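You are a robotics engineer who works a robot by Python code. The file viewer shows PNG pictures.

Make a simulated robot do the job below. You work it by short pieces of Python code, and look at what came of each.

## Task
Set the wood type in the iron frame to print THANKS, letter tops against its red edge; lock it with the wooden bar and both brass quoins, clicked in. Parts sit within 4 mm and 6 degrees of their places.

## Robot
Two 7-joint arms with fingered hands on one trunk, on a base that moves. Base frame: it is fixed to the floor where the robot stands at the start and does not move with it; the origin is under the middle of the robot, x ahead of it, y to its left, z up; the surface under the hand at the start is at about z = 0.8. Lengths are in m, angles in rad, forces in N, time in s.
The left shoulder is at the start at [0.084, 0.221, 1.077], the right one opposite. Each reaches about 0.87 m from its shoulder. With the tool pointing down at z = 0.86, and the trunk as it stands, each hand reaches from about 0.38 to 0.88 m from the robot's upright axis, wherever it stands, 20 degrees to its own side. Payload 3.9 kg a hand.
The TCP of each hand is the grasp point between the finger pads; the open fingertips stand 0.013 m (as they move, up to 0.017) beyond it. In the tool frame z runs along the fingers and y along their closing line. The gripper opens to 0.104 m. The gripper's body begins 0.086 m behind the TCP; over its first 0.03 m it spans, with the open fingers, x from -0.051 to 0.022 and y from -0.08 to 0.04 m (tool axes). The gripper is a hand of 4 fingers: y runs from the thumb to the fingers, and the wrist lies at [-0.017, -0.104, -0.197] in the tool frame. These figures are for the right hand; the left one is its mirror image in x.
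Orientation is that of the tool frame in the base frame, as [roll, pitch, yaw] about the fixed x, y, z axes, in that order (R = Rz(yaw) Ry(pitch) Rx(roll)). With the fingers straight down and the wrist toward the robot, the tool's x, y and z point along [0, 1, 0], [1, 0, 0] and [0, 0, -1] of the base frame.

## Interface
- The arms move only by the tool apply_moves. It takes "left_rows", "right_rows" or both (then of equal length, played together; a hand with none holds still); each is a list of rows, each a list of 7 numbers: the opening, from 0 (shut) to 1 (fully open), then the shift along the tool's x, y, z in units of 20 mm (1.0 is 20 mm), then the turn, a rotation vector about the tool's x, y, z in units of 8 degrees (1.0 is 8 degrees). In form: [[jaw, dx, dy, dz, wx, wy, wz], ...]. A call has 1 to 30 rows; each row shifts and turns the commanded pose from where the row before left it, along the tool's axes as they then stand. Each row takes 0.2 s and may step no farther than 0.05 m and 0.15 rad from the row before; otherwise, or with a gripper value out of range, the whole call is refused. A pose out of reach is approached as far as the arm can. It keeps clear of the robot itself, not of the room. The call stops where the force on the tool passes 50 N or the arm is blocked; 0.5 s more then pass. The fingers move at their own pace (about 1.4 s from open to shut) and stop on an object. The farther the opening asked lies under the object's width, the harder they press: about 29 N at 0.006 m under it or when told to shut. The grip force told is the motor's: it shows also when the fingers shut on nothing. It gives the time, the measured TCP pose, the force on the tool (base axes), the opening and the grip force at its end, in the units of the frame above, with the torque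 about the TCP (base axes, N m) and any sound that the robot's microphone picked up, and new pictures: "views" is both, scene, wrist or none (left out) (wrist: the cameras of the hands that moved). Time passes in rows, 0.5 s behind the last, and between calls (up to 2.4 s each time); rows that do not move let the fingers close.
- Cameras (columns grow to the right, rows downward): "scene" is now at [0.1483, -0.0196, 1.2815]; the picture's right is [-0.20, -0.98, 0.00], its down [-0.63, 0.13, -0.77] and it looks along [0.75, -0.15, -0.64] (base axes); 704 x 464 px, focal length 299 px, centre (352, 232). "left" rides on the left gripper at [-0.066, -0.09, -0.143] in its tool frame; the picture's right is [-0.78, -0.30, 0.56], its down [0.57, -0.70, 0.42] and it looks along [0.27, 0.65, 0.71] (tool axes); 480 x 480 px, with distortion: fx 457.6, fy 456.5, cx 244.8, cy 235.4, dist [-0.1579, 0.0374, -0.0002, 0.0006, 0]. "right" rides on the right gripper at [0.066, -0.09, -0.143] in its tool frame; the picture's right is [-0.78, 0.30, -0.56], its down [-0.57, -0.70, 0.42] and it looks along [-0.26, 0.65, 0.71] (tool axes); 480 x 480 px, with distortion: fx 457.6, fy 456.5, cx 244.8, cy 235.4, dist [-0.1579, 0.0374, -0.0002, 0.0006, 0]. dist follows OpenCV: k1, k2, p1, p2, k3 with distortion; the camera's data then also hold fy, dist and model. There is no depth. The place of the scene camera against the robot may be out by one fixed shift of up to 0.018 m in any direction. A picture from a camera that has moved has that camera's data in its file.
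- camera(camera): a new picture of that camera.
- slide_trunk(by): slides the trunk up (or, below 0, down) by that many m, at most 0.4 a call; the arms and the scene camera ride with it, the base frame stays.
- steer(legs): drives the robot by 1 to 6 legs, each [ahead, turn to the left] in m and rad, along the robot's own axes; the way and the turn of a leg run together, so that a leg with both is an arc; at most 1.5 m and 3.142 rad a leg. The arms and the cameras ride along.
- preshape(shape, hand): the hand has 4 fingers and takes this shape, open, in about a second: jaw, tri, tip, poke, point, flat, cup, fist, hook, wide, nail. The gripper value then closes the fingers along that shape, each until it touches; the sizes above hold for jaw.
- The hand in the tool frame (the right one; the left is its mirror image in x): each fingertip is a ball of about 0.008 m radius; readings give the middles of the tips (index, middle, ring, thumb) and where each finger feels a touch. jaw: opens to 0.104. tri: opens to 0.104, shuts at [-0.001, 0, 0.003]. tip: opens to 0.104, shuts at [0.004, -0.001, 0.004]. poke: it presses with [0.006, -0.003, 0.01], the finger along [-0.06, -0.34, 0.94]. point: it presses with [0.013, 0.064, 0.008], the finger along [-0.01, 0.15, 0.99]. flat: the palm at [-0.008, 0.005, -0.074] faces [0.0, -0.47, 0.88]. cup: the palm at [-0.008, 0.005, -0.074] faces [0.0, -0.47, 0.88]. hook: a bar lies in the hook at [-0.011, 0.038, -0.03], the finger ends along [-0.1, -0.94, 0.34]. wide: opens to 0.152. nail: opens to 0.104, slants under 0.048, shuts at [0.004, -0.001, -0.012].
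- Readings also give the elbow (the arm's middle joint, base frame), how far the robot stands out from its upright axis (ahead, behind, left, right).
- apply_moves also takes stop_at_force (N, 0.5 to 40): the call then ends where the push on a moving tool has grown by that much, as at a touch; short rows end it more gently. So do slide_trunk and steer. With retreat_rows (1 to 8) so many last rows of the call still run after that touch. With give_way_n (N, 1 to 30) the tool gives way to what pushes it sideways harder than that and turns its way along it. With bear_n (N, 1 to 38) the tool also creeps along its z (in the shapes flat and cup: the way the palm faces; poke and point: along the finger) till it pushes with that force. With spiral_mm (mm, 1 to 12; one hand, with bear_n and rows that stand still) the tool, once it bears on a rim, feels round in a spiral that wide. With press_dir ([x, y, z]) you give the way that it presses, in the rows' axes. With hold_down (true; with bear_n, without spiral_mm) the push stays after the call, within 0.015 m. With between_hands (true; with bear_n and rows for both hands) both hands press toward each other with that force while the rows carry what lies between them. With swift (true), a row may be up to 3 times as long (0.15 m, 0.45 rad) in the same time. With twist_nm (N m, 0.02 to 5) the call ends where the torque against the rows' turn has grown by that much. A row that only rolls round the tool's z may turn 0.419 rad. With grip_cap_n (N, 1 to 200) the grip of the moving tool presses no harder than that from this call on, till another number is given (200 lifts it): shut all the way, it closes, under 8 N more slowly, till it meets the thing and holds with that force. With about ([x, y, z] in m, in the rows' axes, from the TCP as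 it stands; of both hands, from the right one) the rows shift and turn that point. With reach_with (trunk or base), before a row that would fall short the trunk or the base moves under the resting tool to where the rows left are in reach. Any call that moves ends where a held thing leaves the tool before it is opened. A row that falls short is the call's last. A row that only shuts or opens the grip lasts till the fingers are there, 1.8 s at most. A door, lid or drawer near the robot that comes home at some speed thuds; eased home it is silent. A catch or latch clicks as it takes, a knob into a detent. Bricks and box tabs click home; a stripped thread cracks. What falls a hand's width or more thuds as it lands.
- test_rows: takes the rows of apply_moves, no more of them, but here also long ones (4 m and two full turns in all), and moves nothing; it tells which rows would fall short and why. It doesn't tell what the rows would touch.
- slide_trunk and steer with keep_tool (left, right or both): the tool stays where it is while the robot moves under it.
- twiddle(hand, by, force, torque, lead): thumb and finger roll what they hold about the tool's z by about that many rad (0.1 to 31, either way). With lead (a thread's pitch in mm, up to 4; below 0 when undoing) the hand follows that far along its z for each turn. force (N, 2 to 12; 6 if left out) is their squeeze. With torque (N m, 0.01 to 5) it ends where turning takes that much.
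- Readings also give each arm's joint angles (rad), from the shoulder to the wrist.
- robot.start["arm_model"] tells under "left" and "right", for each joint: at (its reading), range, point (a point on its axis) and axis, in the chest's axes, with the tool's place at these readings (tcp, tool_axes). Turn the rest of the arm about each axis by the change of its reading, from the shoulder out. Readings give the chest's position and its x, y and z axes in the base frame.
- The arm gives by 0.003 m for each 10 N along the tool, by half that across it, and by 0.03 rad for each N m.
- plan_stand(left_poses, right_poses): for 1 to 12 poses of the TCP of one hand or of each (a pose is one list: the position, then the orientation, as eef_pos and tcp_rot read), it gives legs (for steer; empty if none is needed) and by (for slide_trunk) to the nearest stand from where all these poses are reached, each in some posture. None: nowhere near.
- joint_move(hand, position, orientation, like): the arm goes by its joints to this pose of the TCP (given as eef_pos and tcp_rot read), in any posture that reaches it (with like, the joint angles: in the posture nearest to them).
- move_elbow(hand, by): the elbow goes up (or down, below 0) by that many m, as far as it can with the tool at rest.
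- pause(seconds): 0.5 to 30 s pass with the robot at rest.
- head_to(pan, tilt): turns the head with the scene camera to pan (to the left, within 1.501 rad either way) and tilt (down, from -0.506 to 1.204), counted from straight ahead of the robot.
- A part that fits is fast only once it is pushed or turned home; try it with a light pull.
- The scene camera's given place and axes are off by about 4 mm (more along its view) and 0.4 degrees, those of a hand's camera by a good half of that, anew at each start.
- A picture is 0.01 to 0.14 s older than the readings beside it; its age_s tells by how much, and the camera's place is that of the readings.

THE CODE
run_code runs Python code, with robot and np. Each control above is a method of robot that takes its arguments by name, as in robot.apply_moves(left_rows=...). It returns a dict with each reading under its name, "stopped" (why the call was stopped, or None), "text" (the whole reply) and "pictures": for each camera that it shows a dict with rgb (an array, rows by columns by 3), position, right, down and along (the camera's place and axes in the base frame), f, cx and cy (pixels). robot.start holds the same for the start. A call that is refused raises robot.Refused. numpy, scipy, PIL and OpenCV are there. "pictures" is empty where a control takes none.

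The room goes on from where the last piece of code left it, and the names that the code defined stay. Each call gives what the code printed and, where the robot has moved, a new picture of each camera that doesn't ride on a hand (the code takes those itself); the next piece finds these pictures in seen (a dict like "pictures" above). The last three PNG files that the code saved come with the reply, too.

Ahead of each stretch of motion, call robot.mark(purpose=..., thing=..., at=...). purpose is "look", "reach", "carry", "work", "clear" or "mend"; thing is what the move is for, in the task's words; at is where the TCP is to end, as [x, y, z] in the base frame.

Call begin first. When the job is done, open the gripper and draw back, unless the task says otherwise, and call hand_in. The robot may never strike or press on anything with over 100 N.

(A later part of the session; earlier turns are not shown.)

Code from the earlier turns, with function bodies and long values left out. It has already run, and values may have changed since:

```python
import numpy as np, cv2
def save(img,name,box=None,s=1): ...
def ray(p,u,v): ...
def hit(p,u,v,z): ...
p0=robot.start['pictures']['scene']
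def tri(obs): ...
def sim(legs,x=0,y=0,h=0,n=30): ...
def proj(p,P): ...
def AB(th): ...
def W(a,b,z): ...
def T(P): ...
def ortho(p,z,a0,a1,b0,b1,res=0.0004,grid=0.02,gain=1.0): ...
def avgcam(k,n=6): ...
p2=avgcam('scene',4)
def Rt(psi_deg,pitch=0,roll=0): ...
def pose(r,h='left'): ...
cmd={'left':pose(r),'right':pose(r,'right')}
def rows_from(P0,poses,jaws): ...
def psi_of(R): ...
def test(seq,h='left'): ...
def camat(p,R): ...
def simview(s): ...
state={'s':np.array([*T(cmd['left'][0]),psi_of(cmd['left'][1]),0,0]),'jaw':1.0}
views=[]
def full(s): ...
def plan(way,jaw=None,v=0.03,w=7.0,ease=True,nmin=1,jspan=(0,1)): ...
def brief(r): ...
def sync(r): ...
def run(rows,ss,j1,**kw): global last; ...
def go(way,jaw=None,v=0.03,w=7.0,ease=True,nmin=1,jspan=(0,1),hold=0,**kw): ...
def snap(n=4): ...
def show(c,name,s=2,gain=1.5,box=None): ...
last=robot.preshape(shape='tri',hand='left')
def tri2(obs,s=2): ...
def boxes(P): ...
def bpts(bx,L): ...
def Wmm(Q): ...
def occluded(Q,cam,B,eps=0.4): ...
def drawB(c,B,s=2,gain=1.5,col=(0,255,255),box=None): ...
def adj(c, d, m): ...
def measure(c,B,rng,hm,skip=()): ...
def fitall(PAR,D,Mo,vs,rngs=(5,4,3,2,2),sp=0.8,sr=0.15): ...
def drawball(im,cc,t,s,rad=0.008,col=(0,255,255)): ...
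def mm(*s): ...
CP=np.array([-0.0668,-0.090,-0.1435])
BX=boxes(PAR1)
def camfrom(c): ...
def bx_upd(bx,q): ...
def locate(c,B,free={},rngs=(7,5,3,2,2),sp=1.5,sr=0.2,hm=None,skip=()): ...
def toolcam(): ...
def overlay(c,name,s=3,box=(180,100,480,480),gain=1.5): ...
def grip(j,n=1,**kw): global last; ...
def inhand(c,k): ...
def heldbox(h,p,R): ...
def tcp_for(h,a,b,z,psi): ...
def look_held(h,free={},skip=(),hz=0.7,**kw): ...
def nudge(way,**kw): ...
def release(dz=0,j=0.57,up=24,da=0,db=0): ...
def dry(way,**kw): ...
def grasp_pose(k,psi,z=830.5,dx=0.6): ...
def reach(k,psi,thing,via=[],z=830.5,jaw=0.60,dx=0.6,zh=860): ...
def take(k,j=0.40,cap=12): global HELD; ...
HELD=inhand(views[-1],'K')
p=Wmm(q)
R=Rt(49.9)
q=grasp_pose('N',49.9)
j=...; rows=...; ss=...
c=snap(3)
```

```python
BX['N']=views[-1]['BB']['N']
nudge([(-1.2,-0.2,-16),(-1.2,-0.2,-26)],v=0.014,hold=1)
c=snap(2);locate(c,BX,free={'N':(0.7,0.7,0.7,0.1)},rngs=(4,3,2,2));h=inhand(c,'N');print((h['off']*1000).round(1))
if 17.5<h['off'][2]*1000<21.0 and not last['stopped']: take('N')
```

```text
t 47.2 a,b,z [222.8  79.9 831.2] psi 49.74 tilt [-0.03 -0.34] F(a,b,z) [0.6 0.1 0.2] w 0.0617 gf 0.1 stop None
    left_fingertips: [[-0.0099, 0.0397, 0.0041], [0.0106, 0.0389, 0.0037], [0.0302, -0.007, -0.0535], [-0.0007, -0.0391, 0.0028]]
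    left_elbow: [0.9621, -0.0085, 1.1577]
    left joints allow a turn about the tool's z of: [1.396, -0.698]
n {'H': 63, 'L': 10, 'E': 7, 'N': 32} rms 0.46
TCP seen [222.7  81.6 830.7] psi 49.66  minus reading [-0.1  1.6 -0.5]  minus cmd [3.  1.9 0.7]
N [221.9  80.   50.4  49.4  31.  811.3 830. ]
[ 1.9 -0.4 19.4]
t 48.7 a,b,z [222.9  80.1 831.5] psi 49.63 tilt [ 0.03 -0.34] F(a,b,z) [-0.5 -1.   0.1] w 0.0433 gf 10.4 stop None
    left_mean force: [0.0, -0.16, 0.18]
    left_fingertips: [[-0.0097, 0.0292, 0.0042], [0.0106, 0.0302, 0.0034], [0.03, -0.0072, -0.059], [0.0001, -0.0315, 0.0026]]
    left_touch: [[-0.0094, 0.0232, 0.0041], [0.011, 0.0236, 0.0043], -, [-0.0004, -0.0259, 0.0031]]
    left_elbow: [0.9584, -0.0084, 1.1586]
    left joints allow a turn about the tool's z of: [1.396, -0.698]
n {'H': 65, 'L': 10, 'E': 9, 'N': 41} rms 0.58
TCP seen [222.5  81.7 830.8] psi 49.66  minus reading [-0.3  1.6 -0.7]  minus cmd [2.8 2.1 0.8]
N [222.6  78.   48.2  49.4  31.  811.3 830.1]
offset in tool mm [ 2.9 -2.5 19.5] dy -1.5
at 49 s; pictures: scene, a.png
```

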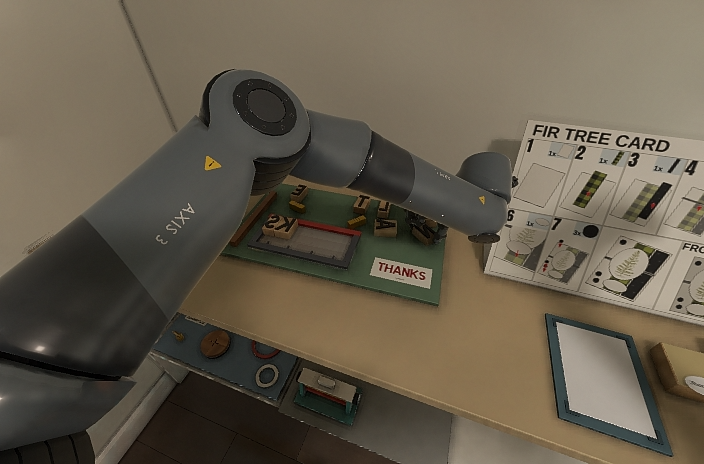

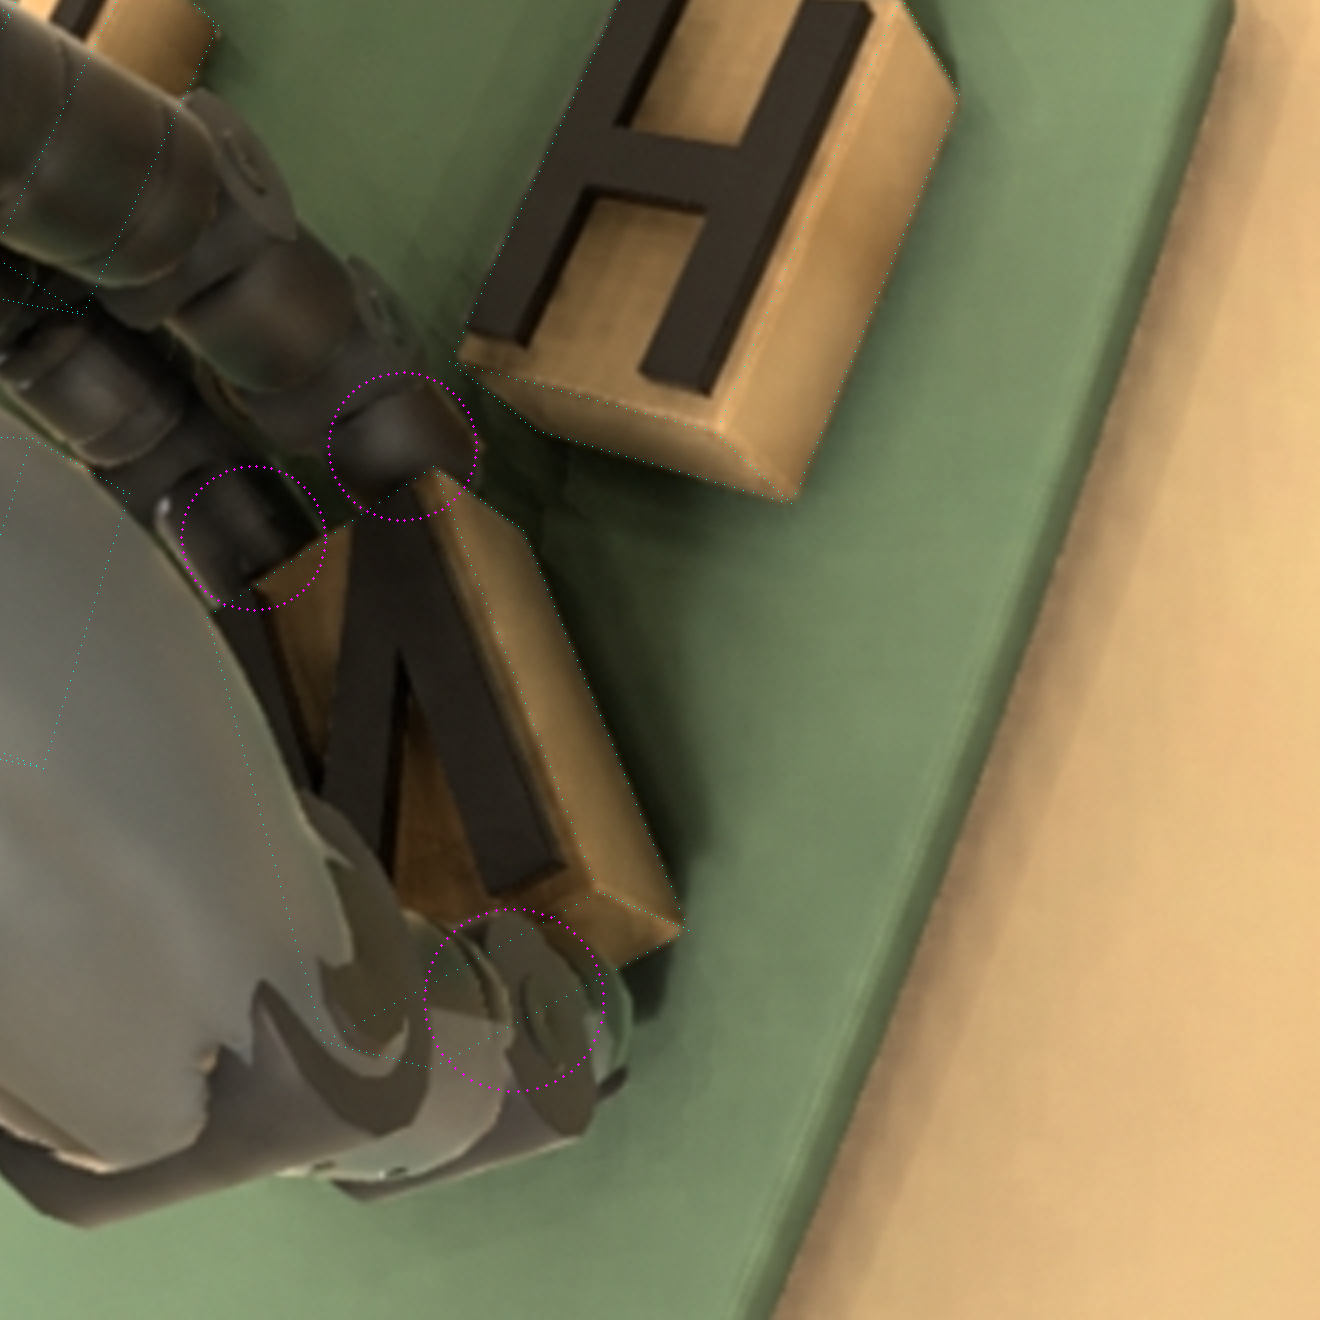

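```python
def carry(thing,a,b=3.0,via=[],d=(3.5,-4,4.5),zf=816.9,zt=873):
    psi=-HELD['dy'];tg=tcp_for(HELD,a+d[0],b+d[1],zf+d[2],psi);s=state['s'].copy();s[:3]*=1000
    robot.mark(purpose="carry",thing=thing,at=W(*mm(*tcp_for(HELD,a,b,zf,psi))[:3]).tolist())
    f=lambda t,z:mm(s[0]+t*(tg[0]-s[0]),s[1]+t*(tg[1]-s[1]),z,s[3]+t*(psi-s[3]))
    go([f(0.0,852),f(0.15,zt),*via,f(0.88,zt),f(1,858),mm(*tg)],v=0.036,w=7.5,hold=1)
    c,_=look_held(HELD);overlay(c,'a.png',3,(0,100,480,480));h=inhand(c,HELD['k']);print((h['off']*1000).round(1),round(h['dy'],1));return c
c=carry('wood type N',-51.7)
```

```text
t 51.4 a,b,z [-46.    3.9 837.9] psi 1.44 tilt [-0.49  0.06] F(a,b,z) [-0.2  0.   1.5] w 0.0435 gf 8.3 stop None
    left_fingertips: [[-0.0086, 0.0278, 0.0045], [0.0109, 0.0284, 0.004], [0.0303, -0.005, -0.0641], [0.0006, -0.0327, 0.0029]]
    left_touch: [[-0.0098, 0.0244, 0.0048], [0.0106, 0.0255, 0.0058], -, [0.0003, -0.0278, 0.0034]]
    left_elbow: [1.0771, 0.2818, 1.1813]
    left joints allow a turn about the tool's z of: [0.349, -2.618]
n {'lw': 13, 'S': 17, 'L': 17, 'N': 46, 'T': 77, 'bar': 49, 'A': 9, 'red': 102, 'q2': 75, 'near': 23} rms 0.53
TCP seen [-44.4   4.2 839.1] psi 1.25  minus reading [1.5 0.3 1.2]  minus cmd [ 0.9  2.7 -1.7]
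N [-47.5   2.   -0.4  49.4  31.  818.9 837.6]
[ 3.1 -2.4 20.2] -1.6
at 51 s; pictures: scene, a.png
```

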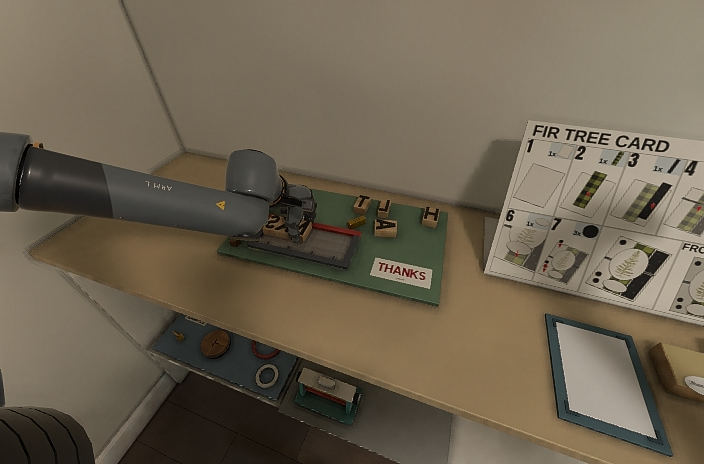

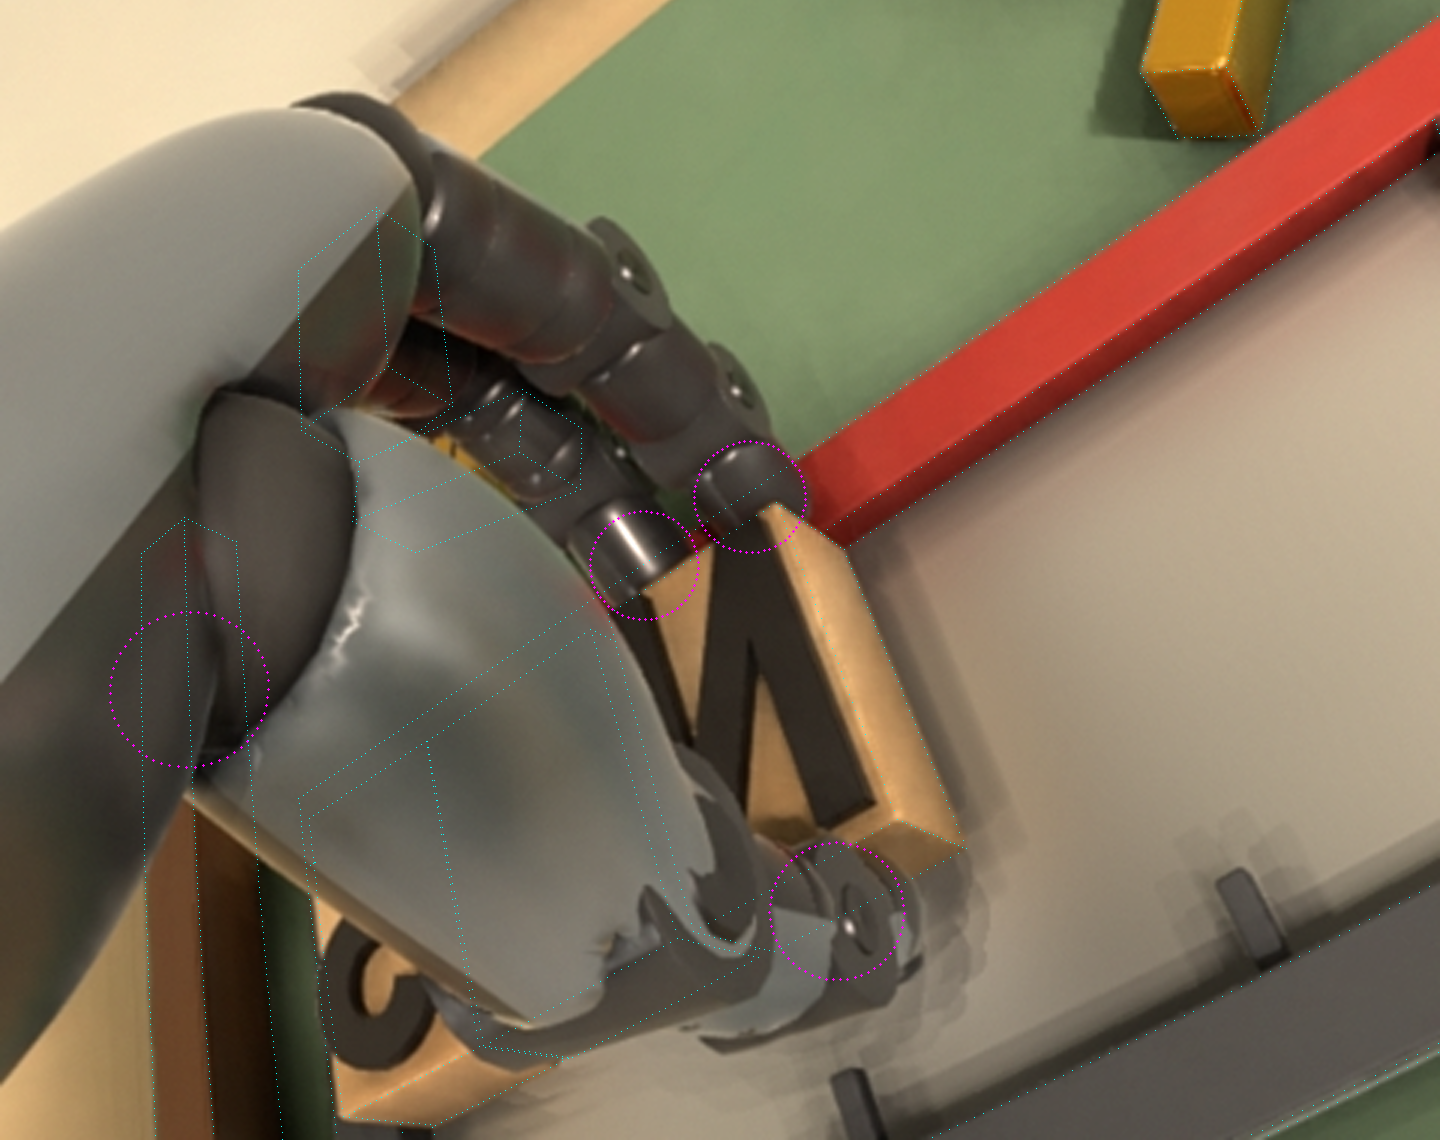

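```python
HELD=inhand(views[-1],'N')
nudge([(-4.2,0.8,0.3,0.3)],v=0.0022,ease=False,hold=2,stop_at_force=8)
c,_=look_held(HELD,hz=0.3);overlay(c,'a.png',3,(0,100,480,480))
```

```text
t 52.5 a,b,z [-48.2   3.2 838.4] psi 1.85 tilt [-0.38 -0.11] F(a,b,z) [ 0.5 -0.2 -0.7] w 0.0433 gf 8.6 stop None
    left_mean force: [-0.75, -0.63, -0.38]
    left_fingertips: [[-0.0086, 0.0278, 0.0045], [0.0109, 0.0284, 0.004], [0.0303, -0.005, -0.0641], [0.0006, -0.0327, 0.0029]]
    left_touch: [[-0.0098, 0.0232, 0.0032], [0.0108, 0.0238, 0.0044], -, [-0.0006, -0.0272, 0.0032]]
    left_elbow: [1.0728, 0.2844, 1.1835]
    left joints allow a turn about the tool's z of: [0.349, -2.618]
n {'lw': 8, 'S': 16, 'L': 14, 'N': 36, 'T': 70, 'bar': 49, 'A': 1, 'red': 101, 'q2': 74, 'near': 23} rms 0.50
TCP seen [-47.9   4.9 839.6] psi 1.75  minus reading [0.3 1.7 1.2]  minus cmd [ 1.7  2.6 -1.5]
N [-51.    2.8  -0.1  49.4  31.  818.2 837. ]
at 53 s; pictures: scene, a.png
```

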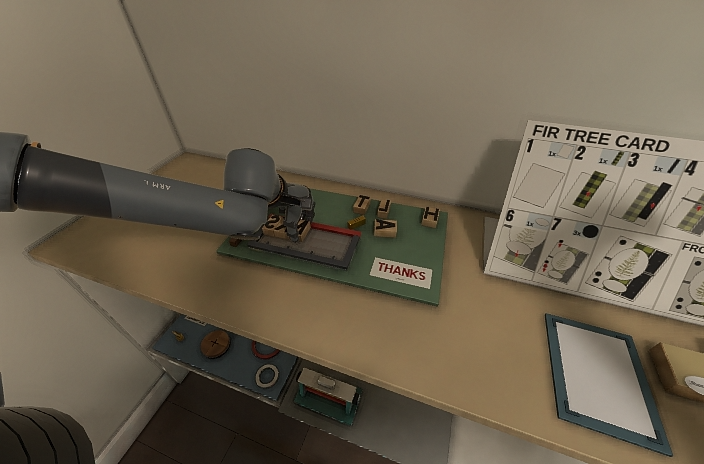

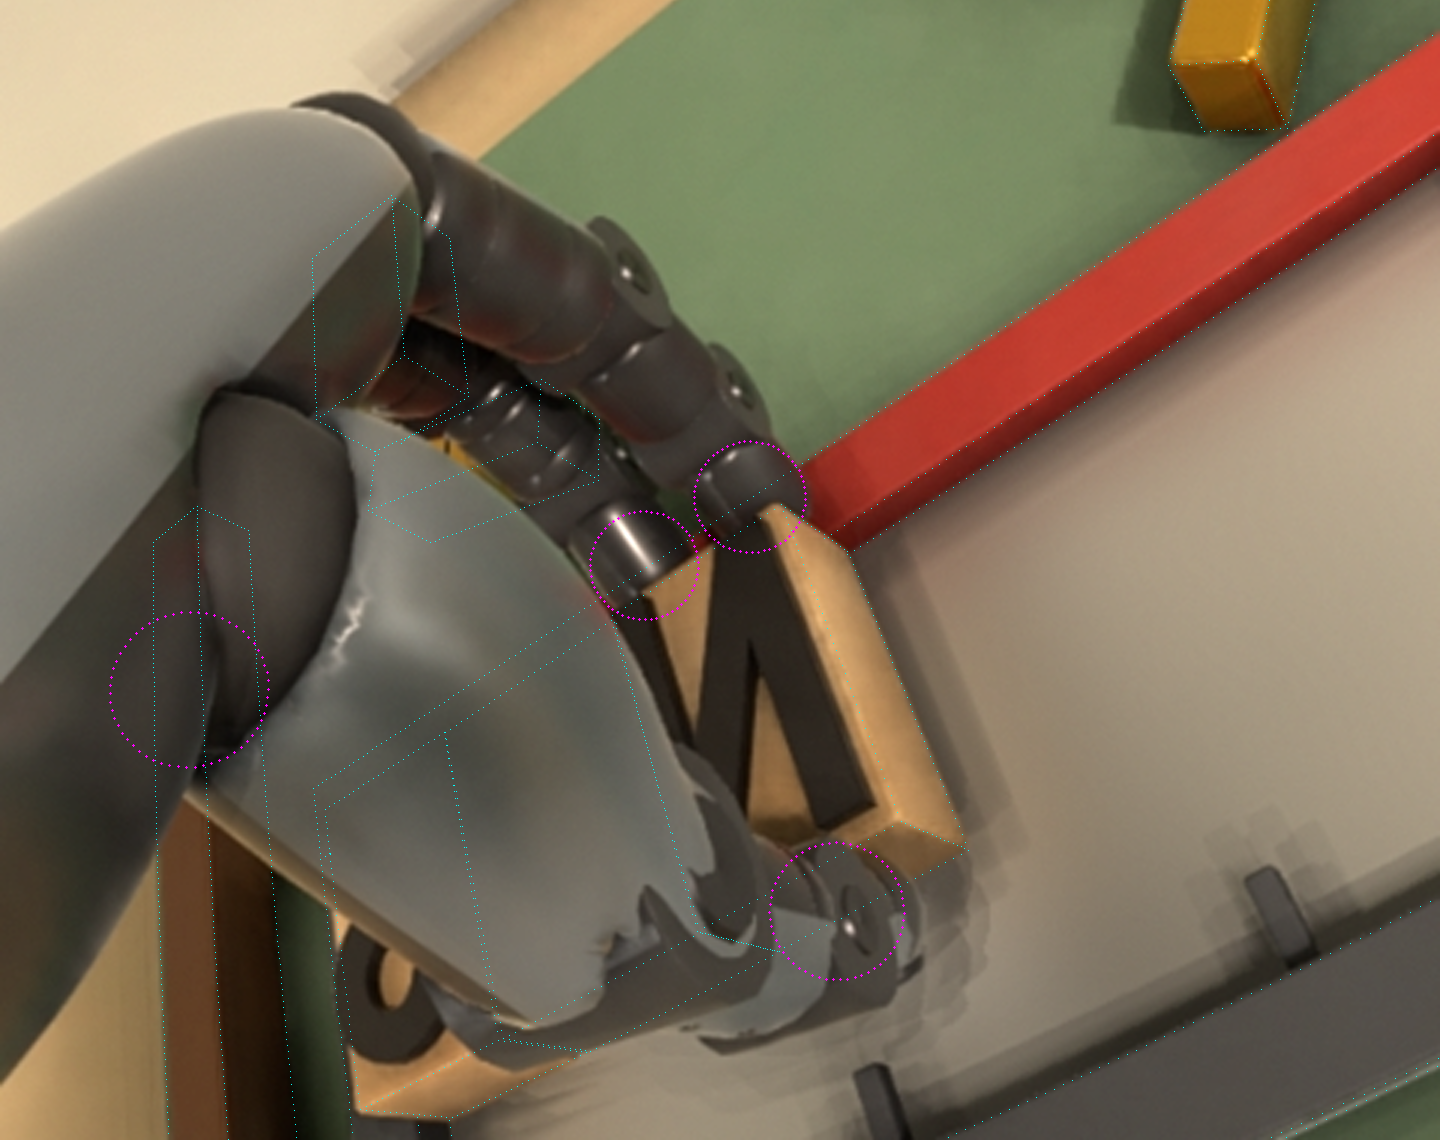

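```python
robot.mark(purpose="clear",thing="wood type N",at=W(-0.048,0.004,0.864).tolist())
release(up=25)
BX['N']=(-51.0,2.8,0,49.4,31,816.9,835.7)
c=snap(3);locate(c,BX,free={'N':(1,1,1,0.1),'S':(0.5,0.5,0.5,0.1)},rngs=(4,3,2,2));overlay(c,'b.png',3,(0,100,480,480));BX['N']=c['BB']['N']
c=reach('A',-78.7,'wood type A',via=[mm(40,35,874,-40)])
```

```text
t 54.4 a,b,z [-50.3   3.1 865.3] psi 1.85 tilt [-0.38 -0.11] F(a,b,z) [-0.8  0.3 -0.2] w 0.0598 gf 0.0 stop None
    left_fingertips: [[-0.0095, 0.0375, 0.0041], [0.0115, 0.0376, 0.0035], [0.0297, -0.0069, -0.0535], [0.0001, -0.0376, 0.0024]]
    left_elbow: [1.0686, 0.2966, 1.1888]
    left joints allow a turn about the tool's z of: [0.349, -2.618]
n {'K': 2, 'L': 41, 'N': 48, 'T': 70, 'bar': 41, 'red': 113, 'q2': 77, 'near': 19} rms 0.46
TCP seen [-48.9   3.2 865.7] psi 1.88  minus reading [1.4 0.1 0.4]  minus cmd [ 0.6  0.8 -0.5]
N [-50.6   2.4  -0.4  49.4  31.  816.9 835.7]
S [-116.4    2.8    0.    49.4   27.9  816.9  835.7]
t 57.9 a,b,z [133.6  72.1 830. ] psi -78.43 tilt [0.03 0.34] F(a,b,z) [-0.2  0.3 -0.2] w 0.0623 gf 0.1 stop None
    left_fingertips: [[-0.0103, 0.0377, 0.0039], [0.0112, 0.0397, 0.0041], [0.0297, -0.0069, -0.0535], [-0.0002, -0.0401, 0.003]]
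    left_elbow: [1.0678, 0.1087, 1.1234]
    left joints allow a turn about the tool's z of: [0.698, -0.524]
n {'A': 35, 'L': 31, 'rw': 5, 'red': 12} rms 0.51
TCP seen [135.6  72.3 829.6] psi -78.29  minus reading [ 2.   0.2 -0.4]  minus cmd [ 3.2  0.7 -0.9]
A [132.1  72.2 -78.5  49.4  37.6 811.3 830. ]
offset in tool mm [ 0.6 -3.4 18.3] dy -0.2
at 58 s; pictures: scene, b.png, a.png
```

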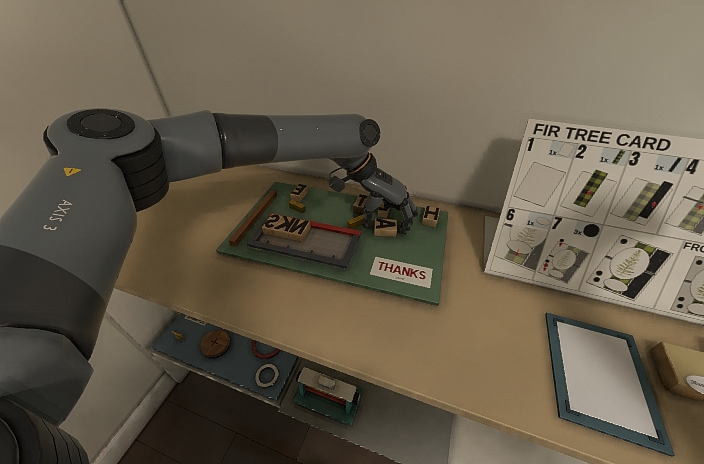

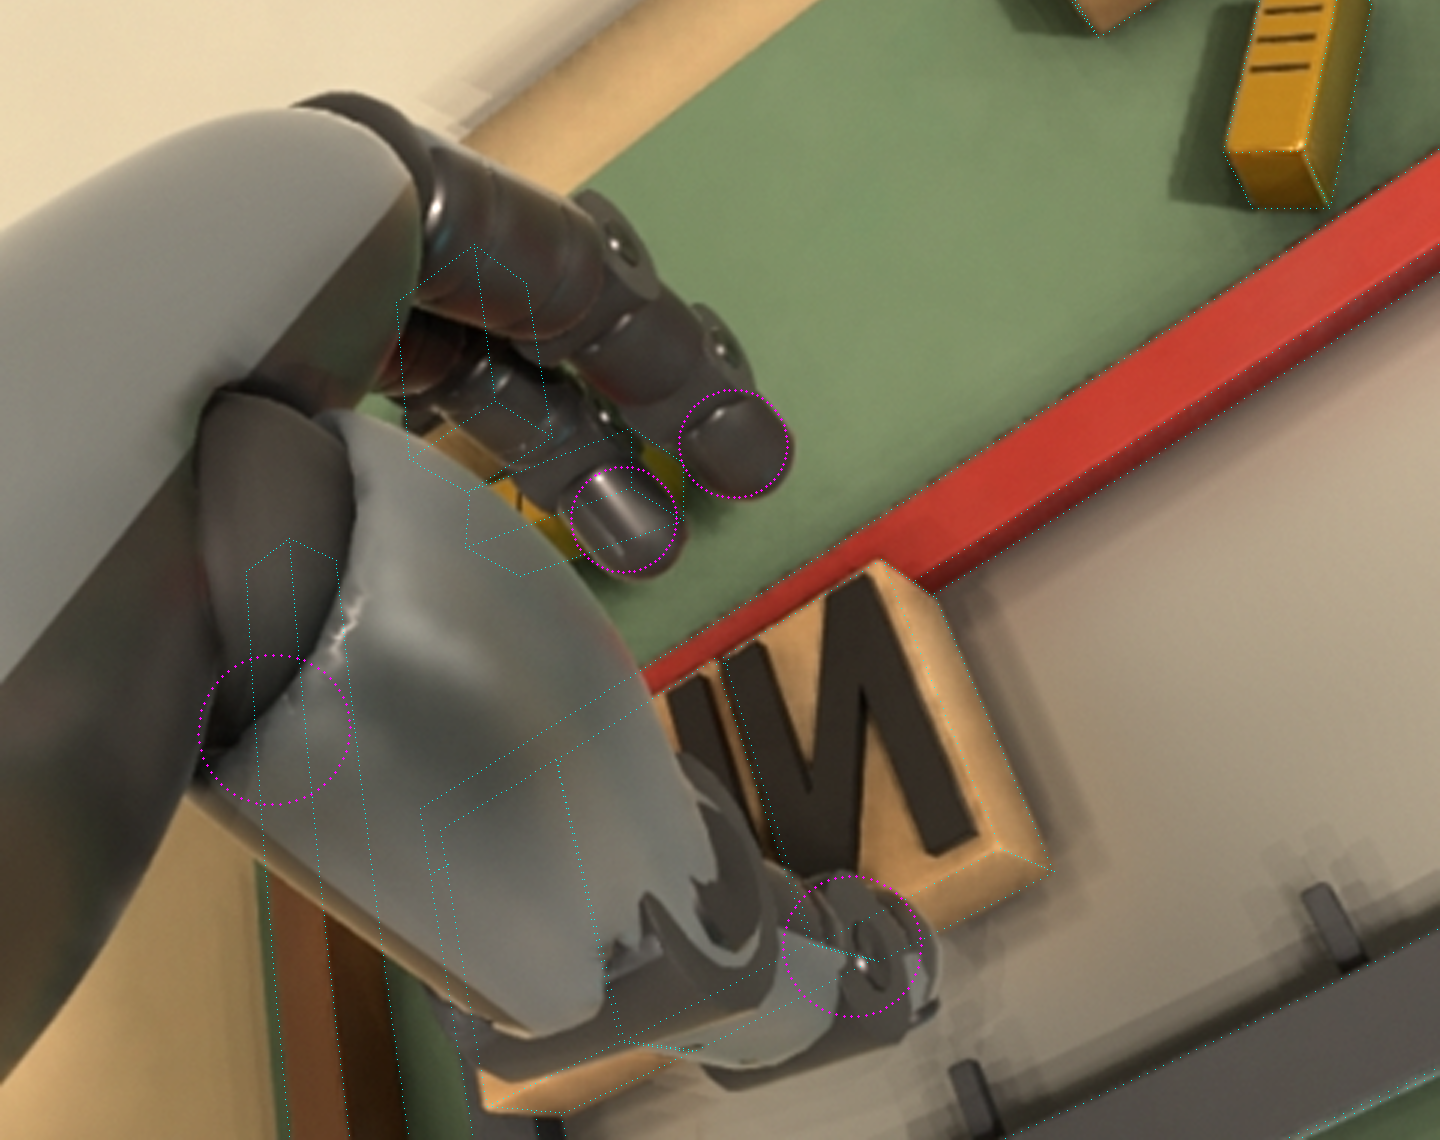

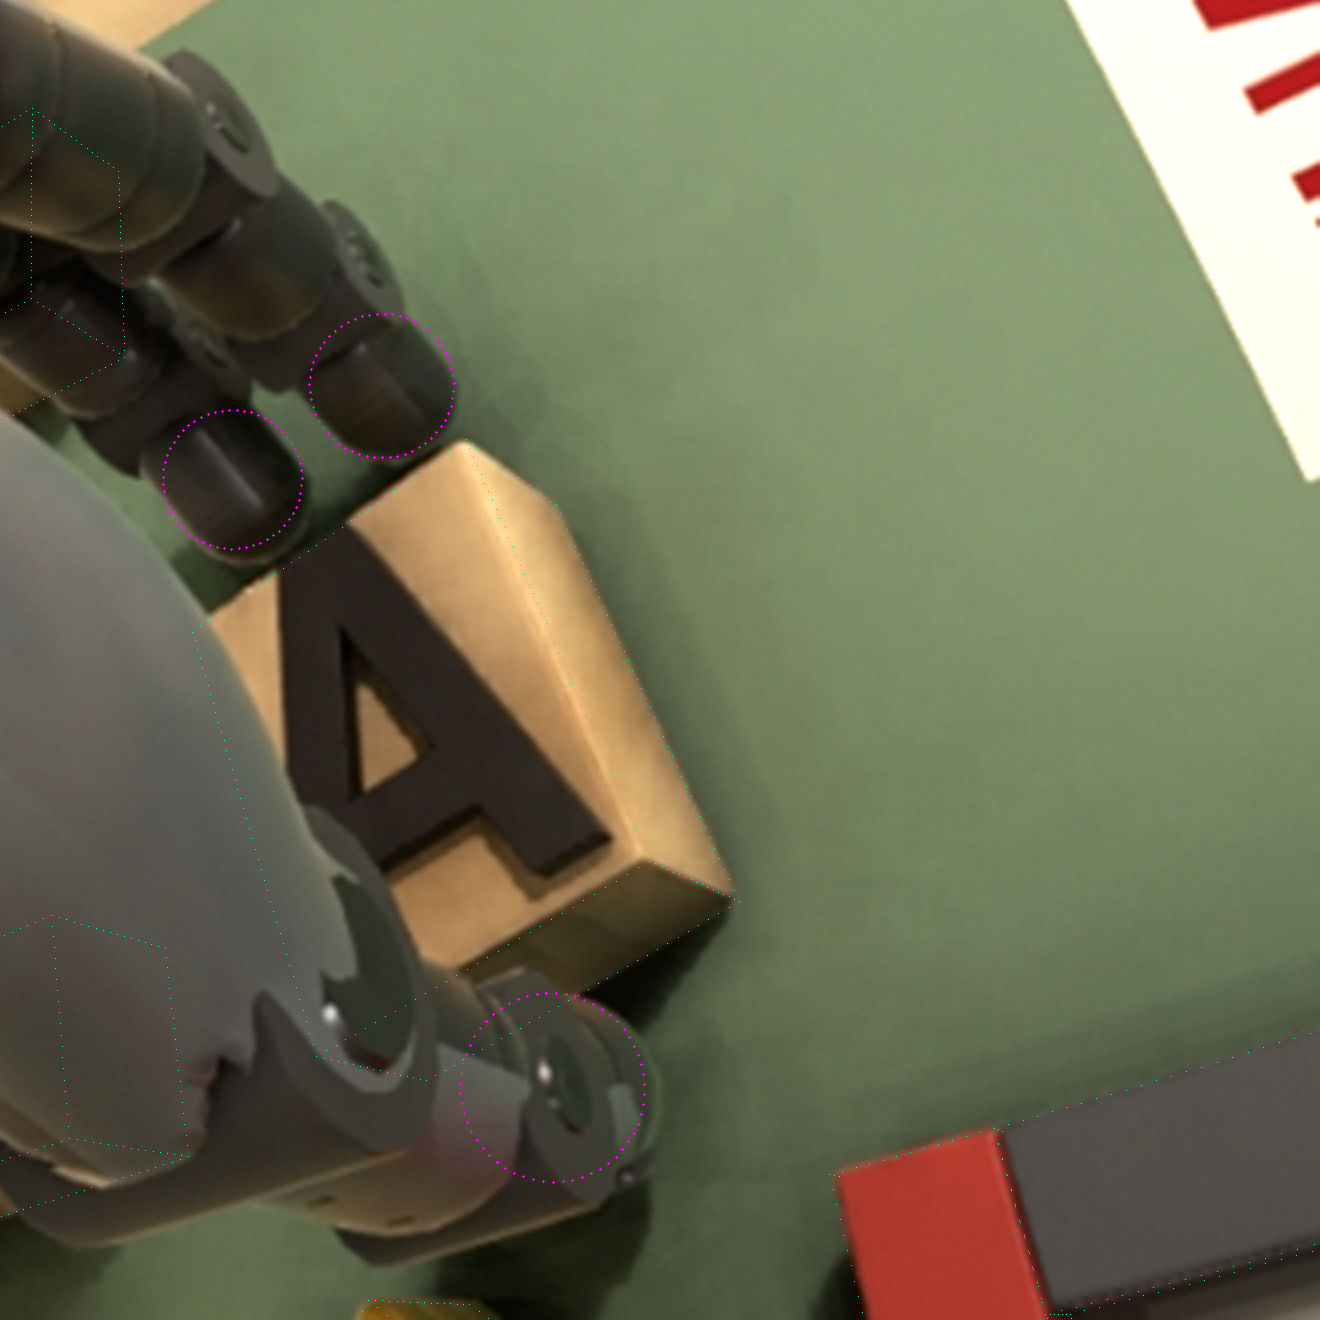

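```python
def take(k,d=None,j=0.40,cap=12):
    global HELD
    if d is None: grip(j,grip_cap_n=cap)
    else:
        s=state['s']+np.r_[np.array(d)/1000,0,0,0];rows=rows_from(cmd['left'],[(W(*s[:3]),Rt(*s[3:]))]*2,[state['jaw']-0.03,j]);run(rows,[s],j,grip_cap_n=cap)
    c=snap(3);locate(c,BX,free={k:(2,2,2,0.3)},rngs=(6,4,3,2,2));overlay(c,'b.png',4,(150,150,480,480));HELD=inhand(c,k);print('offset in tool mm',(HELD['off']*1000).round(1),'dy',round(HELD['dy'],1));BX[k]=c['BB'][k]
take('A',(-2.2,-0.4,1.3))
if last['left_grip_width']>0.040 and last['left_grip_force']>5 and last['left_touch'] is not None:
    print(last['left_touch'])
    c=carry('wood type A',-35.1+18.9,d=(3.5,-5,5))
```

```text
t 59.5 a,b,z [130.2  72.4 831.5] psi -78.60 tilt [0.03 0.29] F(a,b,z) [ 0.7 -0.8 -0.2] w 0.0444 gf 12.3 stop None
    left_fingertips: [[-0.009, 0.0289, 0.0043], [0.0111, 0.0293, 0.0043], [0.0289, -0.0072, -0.0587], [-0.0001, -0.0319, 0.0026]]
    left_touch: [[-0.0082, 0.0244, 0.0043], [0.0114, 0.024, 0.0041], -, [-0.0005, -0.0265, 0.0036]]
    left_elbow: [1.0718, 0.1141, 1.1186]
    left joints allow a turn about the tool's z of: [0.698, -0.524]
n {'A': 48, 'L': 29, 'rw': 7, 'red': 14} rms 0.65
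TCP seen [132.2  72.6 831.4] psi -78.31  minus reading [ 2.   0.2 -0.1]  minus cmd [ 2.   1.4 -0.4]
A [130.3  72.3 -78.6  49.4  37.6 811.3 830.1]
offset in tool mm [-0.  -1.9 20.1] dy -0.3
[[-0.0082, 0.0244, 0.0043], [0.0114, 0.024, 0.0041], None, [-0.0005, -0.0265, 0.0036]]
t 62.7 a,b,z [-14.5  -0.2 840.6] psi 0.01 tilt [-0.26 -0.06] F(a,b,z) [-0.6 -0.4 -0.3] w 0.0436 gf 10.4 stop None
    left_fingertips: [[-0.009, 0.0289, 0.0043], [0.0116, 0.0293, 0.0035], [0.03, -0.0047, -0.0642], [0.0004, -0.033, 0.0031]]
    left_touch: [[-0.0096, 0.0229, 0.004], [0.0109, 0.0241, 0.0039], -, [0.0002, -0.0253, 0.0033]]
    left_elbow: [1.0772, 0.2661, 1.1914]
    left joints allow a turn about the tool's z of: [0.524, -2.094]
n {'K': 22, 'lw': 4, 'S': 16, 'L': 57, 'rw': 21, 'T': 58, 'bar': 34, 'A': 41, 'red': 88, 'q2': 78, 'near': 28} rms 0.58
TCP seen [-12.5   0.6 839.8] psi -0.06  minus reading [ 2.   0.7 -0.8]  minus cmd [ 0.3  0.6 -2.1]
A [-12.5  -2.   -0.5  49.4  37.6 820.2 838.9]
[-0.  -2.6 19.6] -0.5
at 63 s; pictures: scene, b.png, a.png
```

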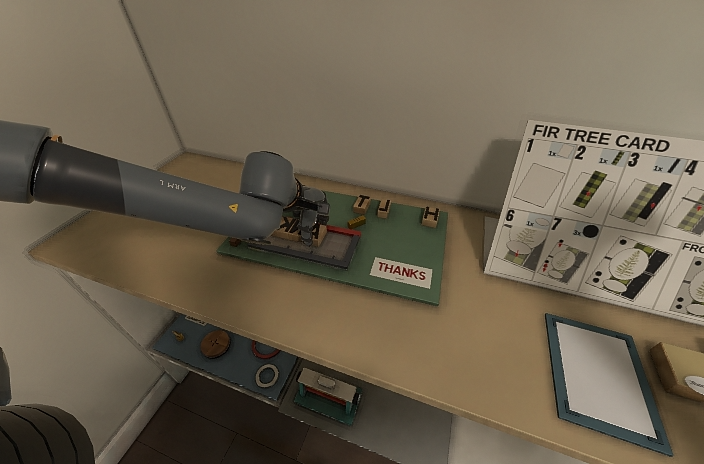

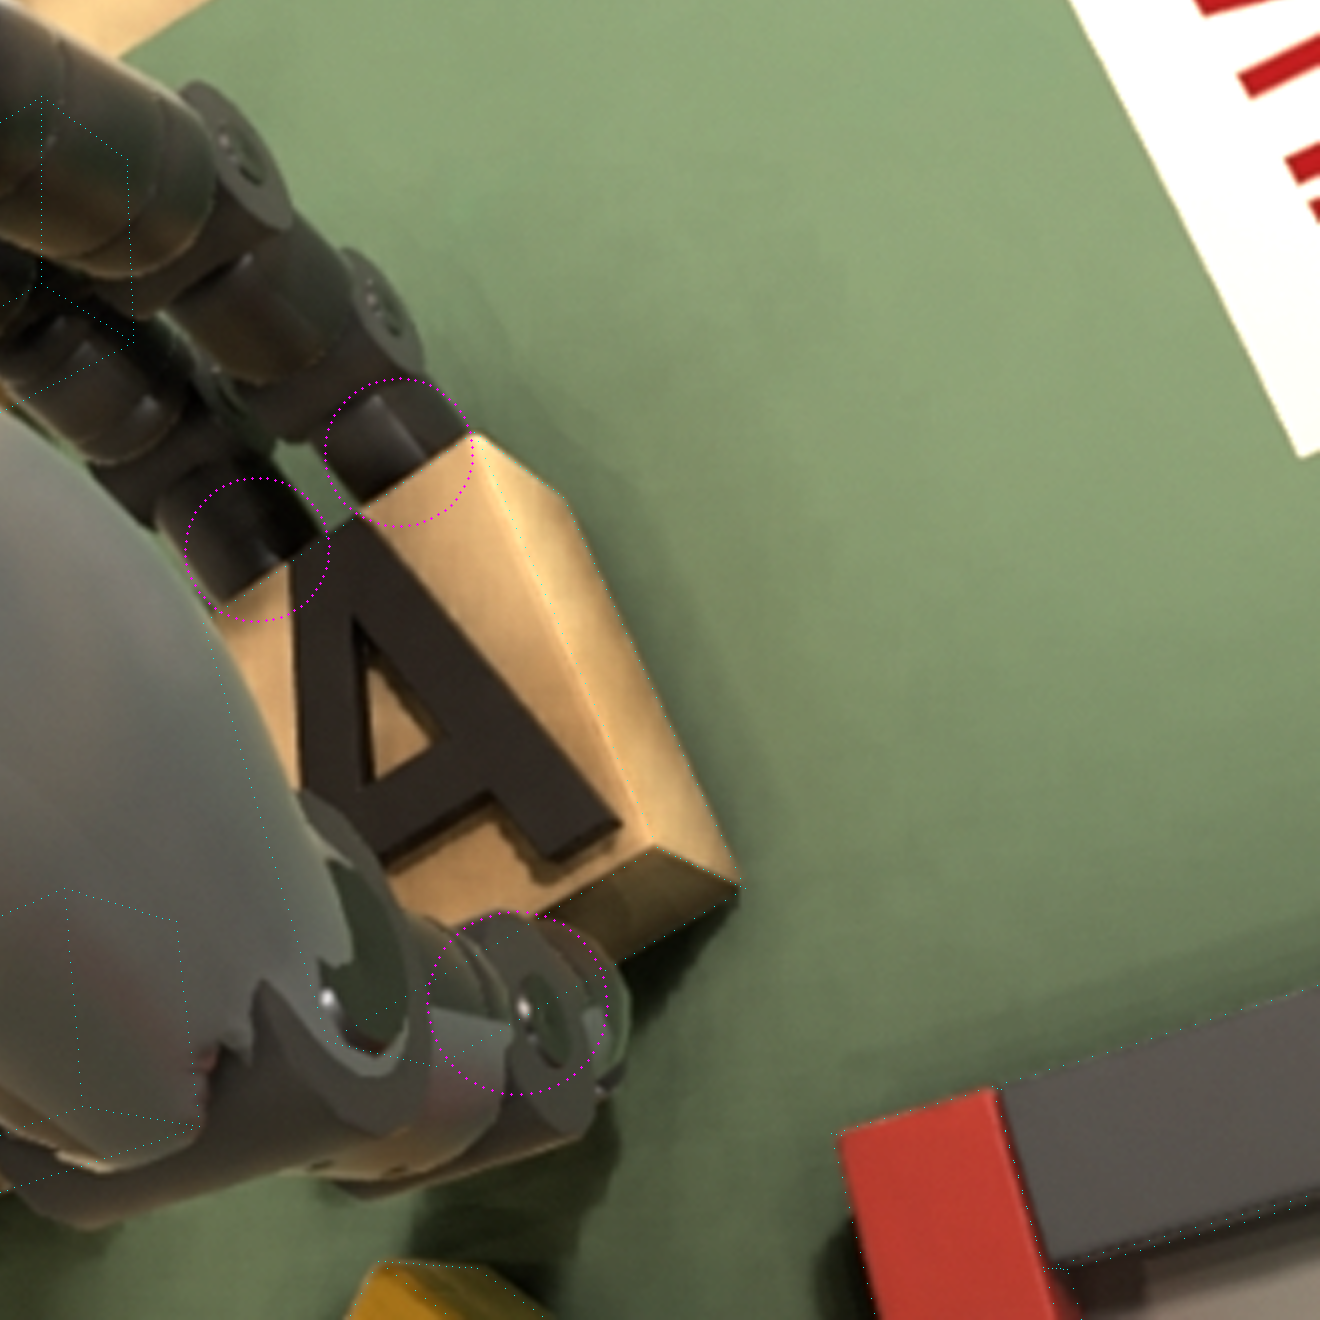

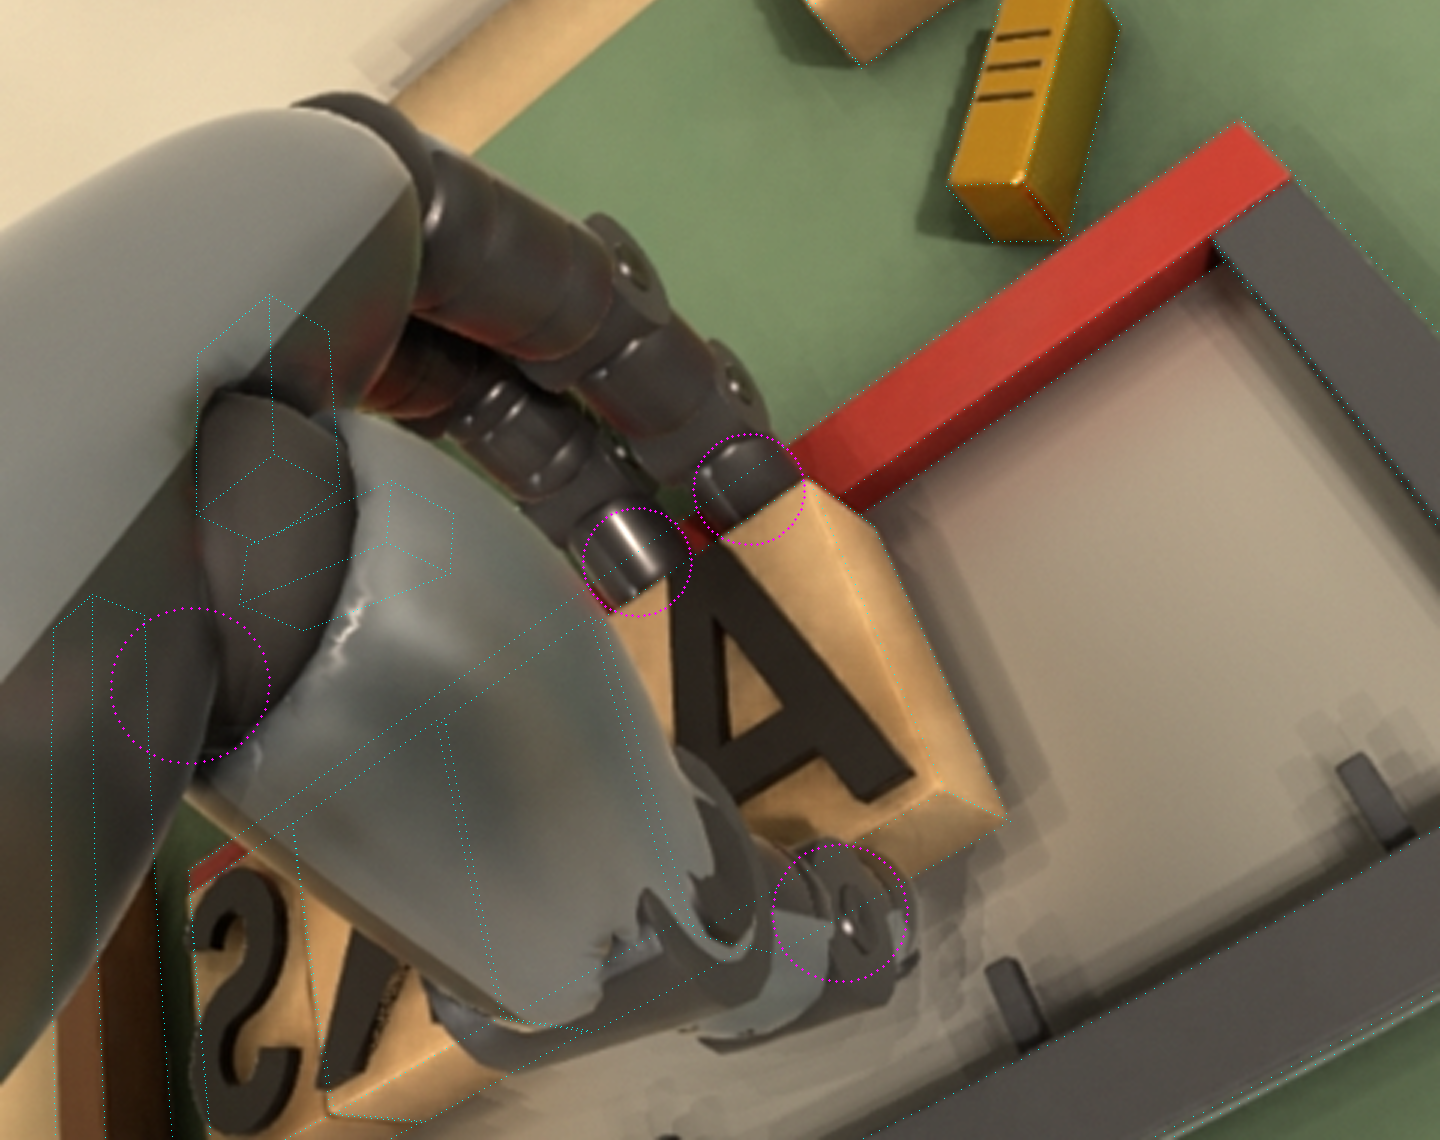

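```python
def seat(k,a,thing,b=3.0,ztcp=839.5,tol=1.0):
    global HELD
    c=views[-1];HELD=inhand(c,k);bx=c['BB'][k];z=T(c['seen'][0])[2]*1000
    d=(a-bx[0],b-bx[1],ztcp-z,-bx[2]);print('shift',np.round(d,1))
    nudge([d],v=0.0025,ease=False,hold=2,stop_at_force=8)
    c,_=look_held(HELD,hz=0.3,rngs=(4,3,2,2));overlay(c,'b.png',3,(0,100,480,480));bx=c['BB'][k]
    if abs(bx[0]-a)<tol and abs(bx[1]-b)<tol and bx[5]<821.5:
        s=state['s'];robot.mark(purpose="clear",thing=thing,at=W(s[0],s[1],s[2]+0.025).tolist())
        release(up=25);BX[k]=(bx[0],bx[1],0,bx[3],bx[4],816.9,835.7)
        c=snap(3);locate(c,BX,free={k:(1,1,1,0.1)},rngs=(4,3,2,2));overlay(c,'a.png',3,(0,100,480,480));BX[k]=c['BB'][k];return True
    return False
print(seat('A',-16.2,'wood type A'))
```

```text
shift [-3.7  5.  -0.3  0.5]
t 63.9 a,b,z [-16.1   3.8 842.5] psi 0.47 tilt [-0.21 -0.  ] F(a,b,z) [ 0.3  0.  -0.1] w 0.0436 gf 10.2 stop None
    left_mean force: [-0.32, 0.5, -0.44]
    left_fingertips: [[-0.009, 0.0289, 0.0043], [0.0116, 0.0293, 0.0035], [0.03, -0.0047, -0.0642], [0.0004, -0.033, 0.0031]]
    left_touch: [[-0.0085, 0.0229, 0.0037], [0.0114, 0.0235, 0.0039], -, [0.0008, -0.0276, 0.003]]
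    left_elbow: [1.0736, 0.2687, 1.1865]
    left joints allow a turn about the tool's z of: [0.524, -2.094]
n {'K': 15, 'lw': 5, 'S': 9, 'L': 61, 'rw': 19, 'T': 57, 'bar': 32, 'A': 41, 'red': 91, 'q2': 77, 'near': 22} rms 0.57
TCP seen [-15.4   5.  841.1] psi 0.44  minus reading [ 0.7  1.1 -1.4]  minus cmd [ 1.   0.  -0.5]
A [-15.    1.7  -0.   49.4  37.6 822.8 841.5]
False
at 64 s; pictures: scene, b.png
```

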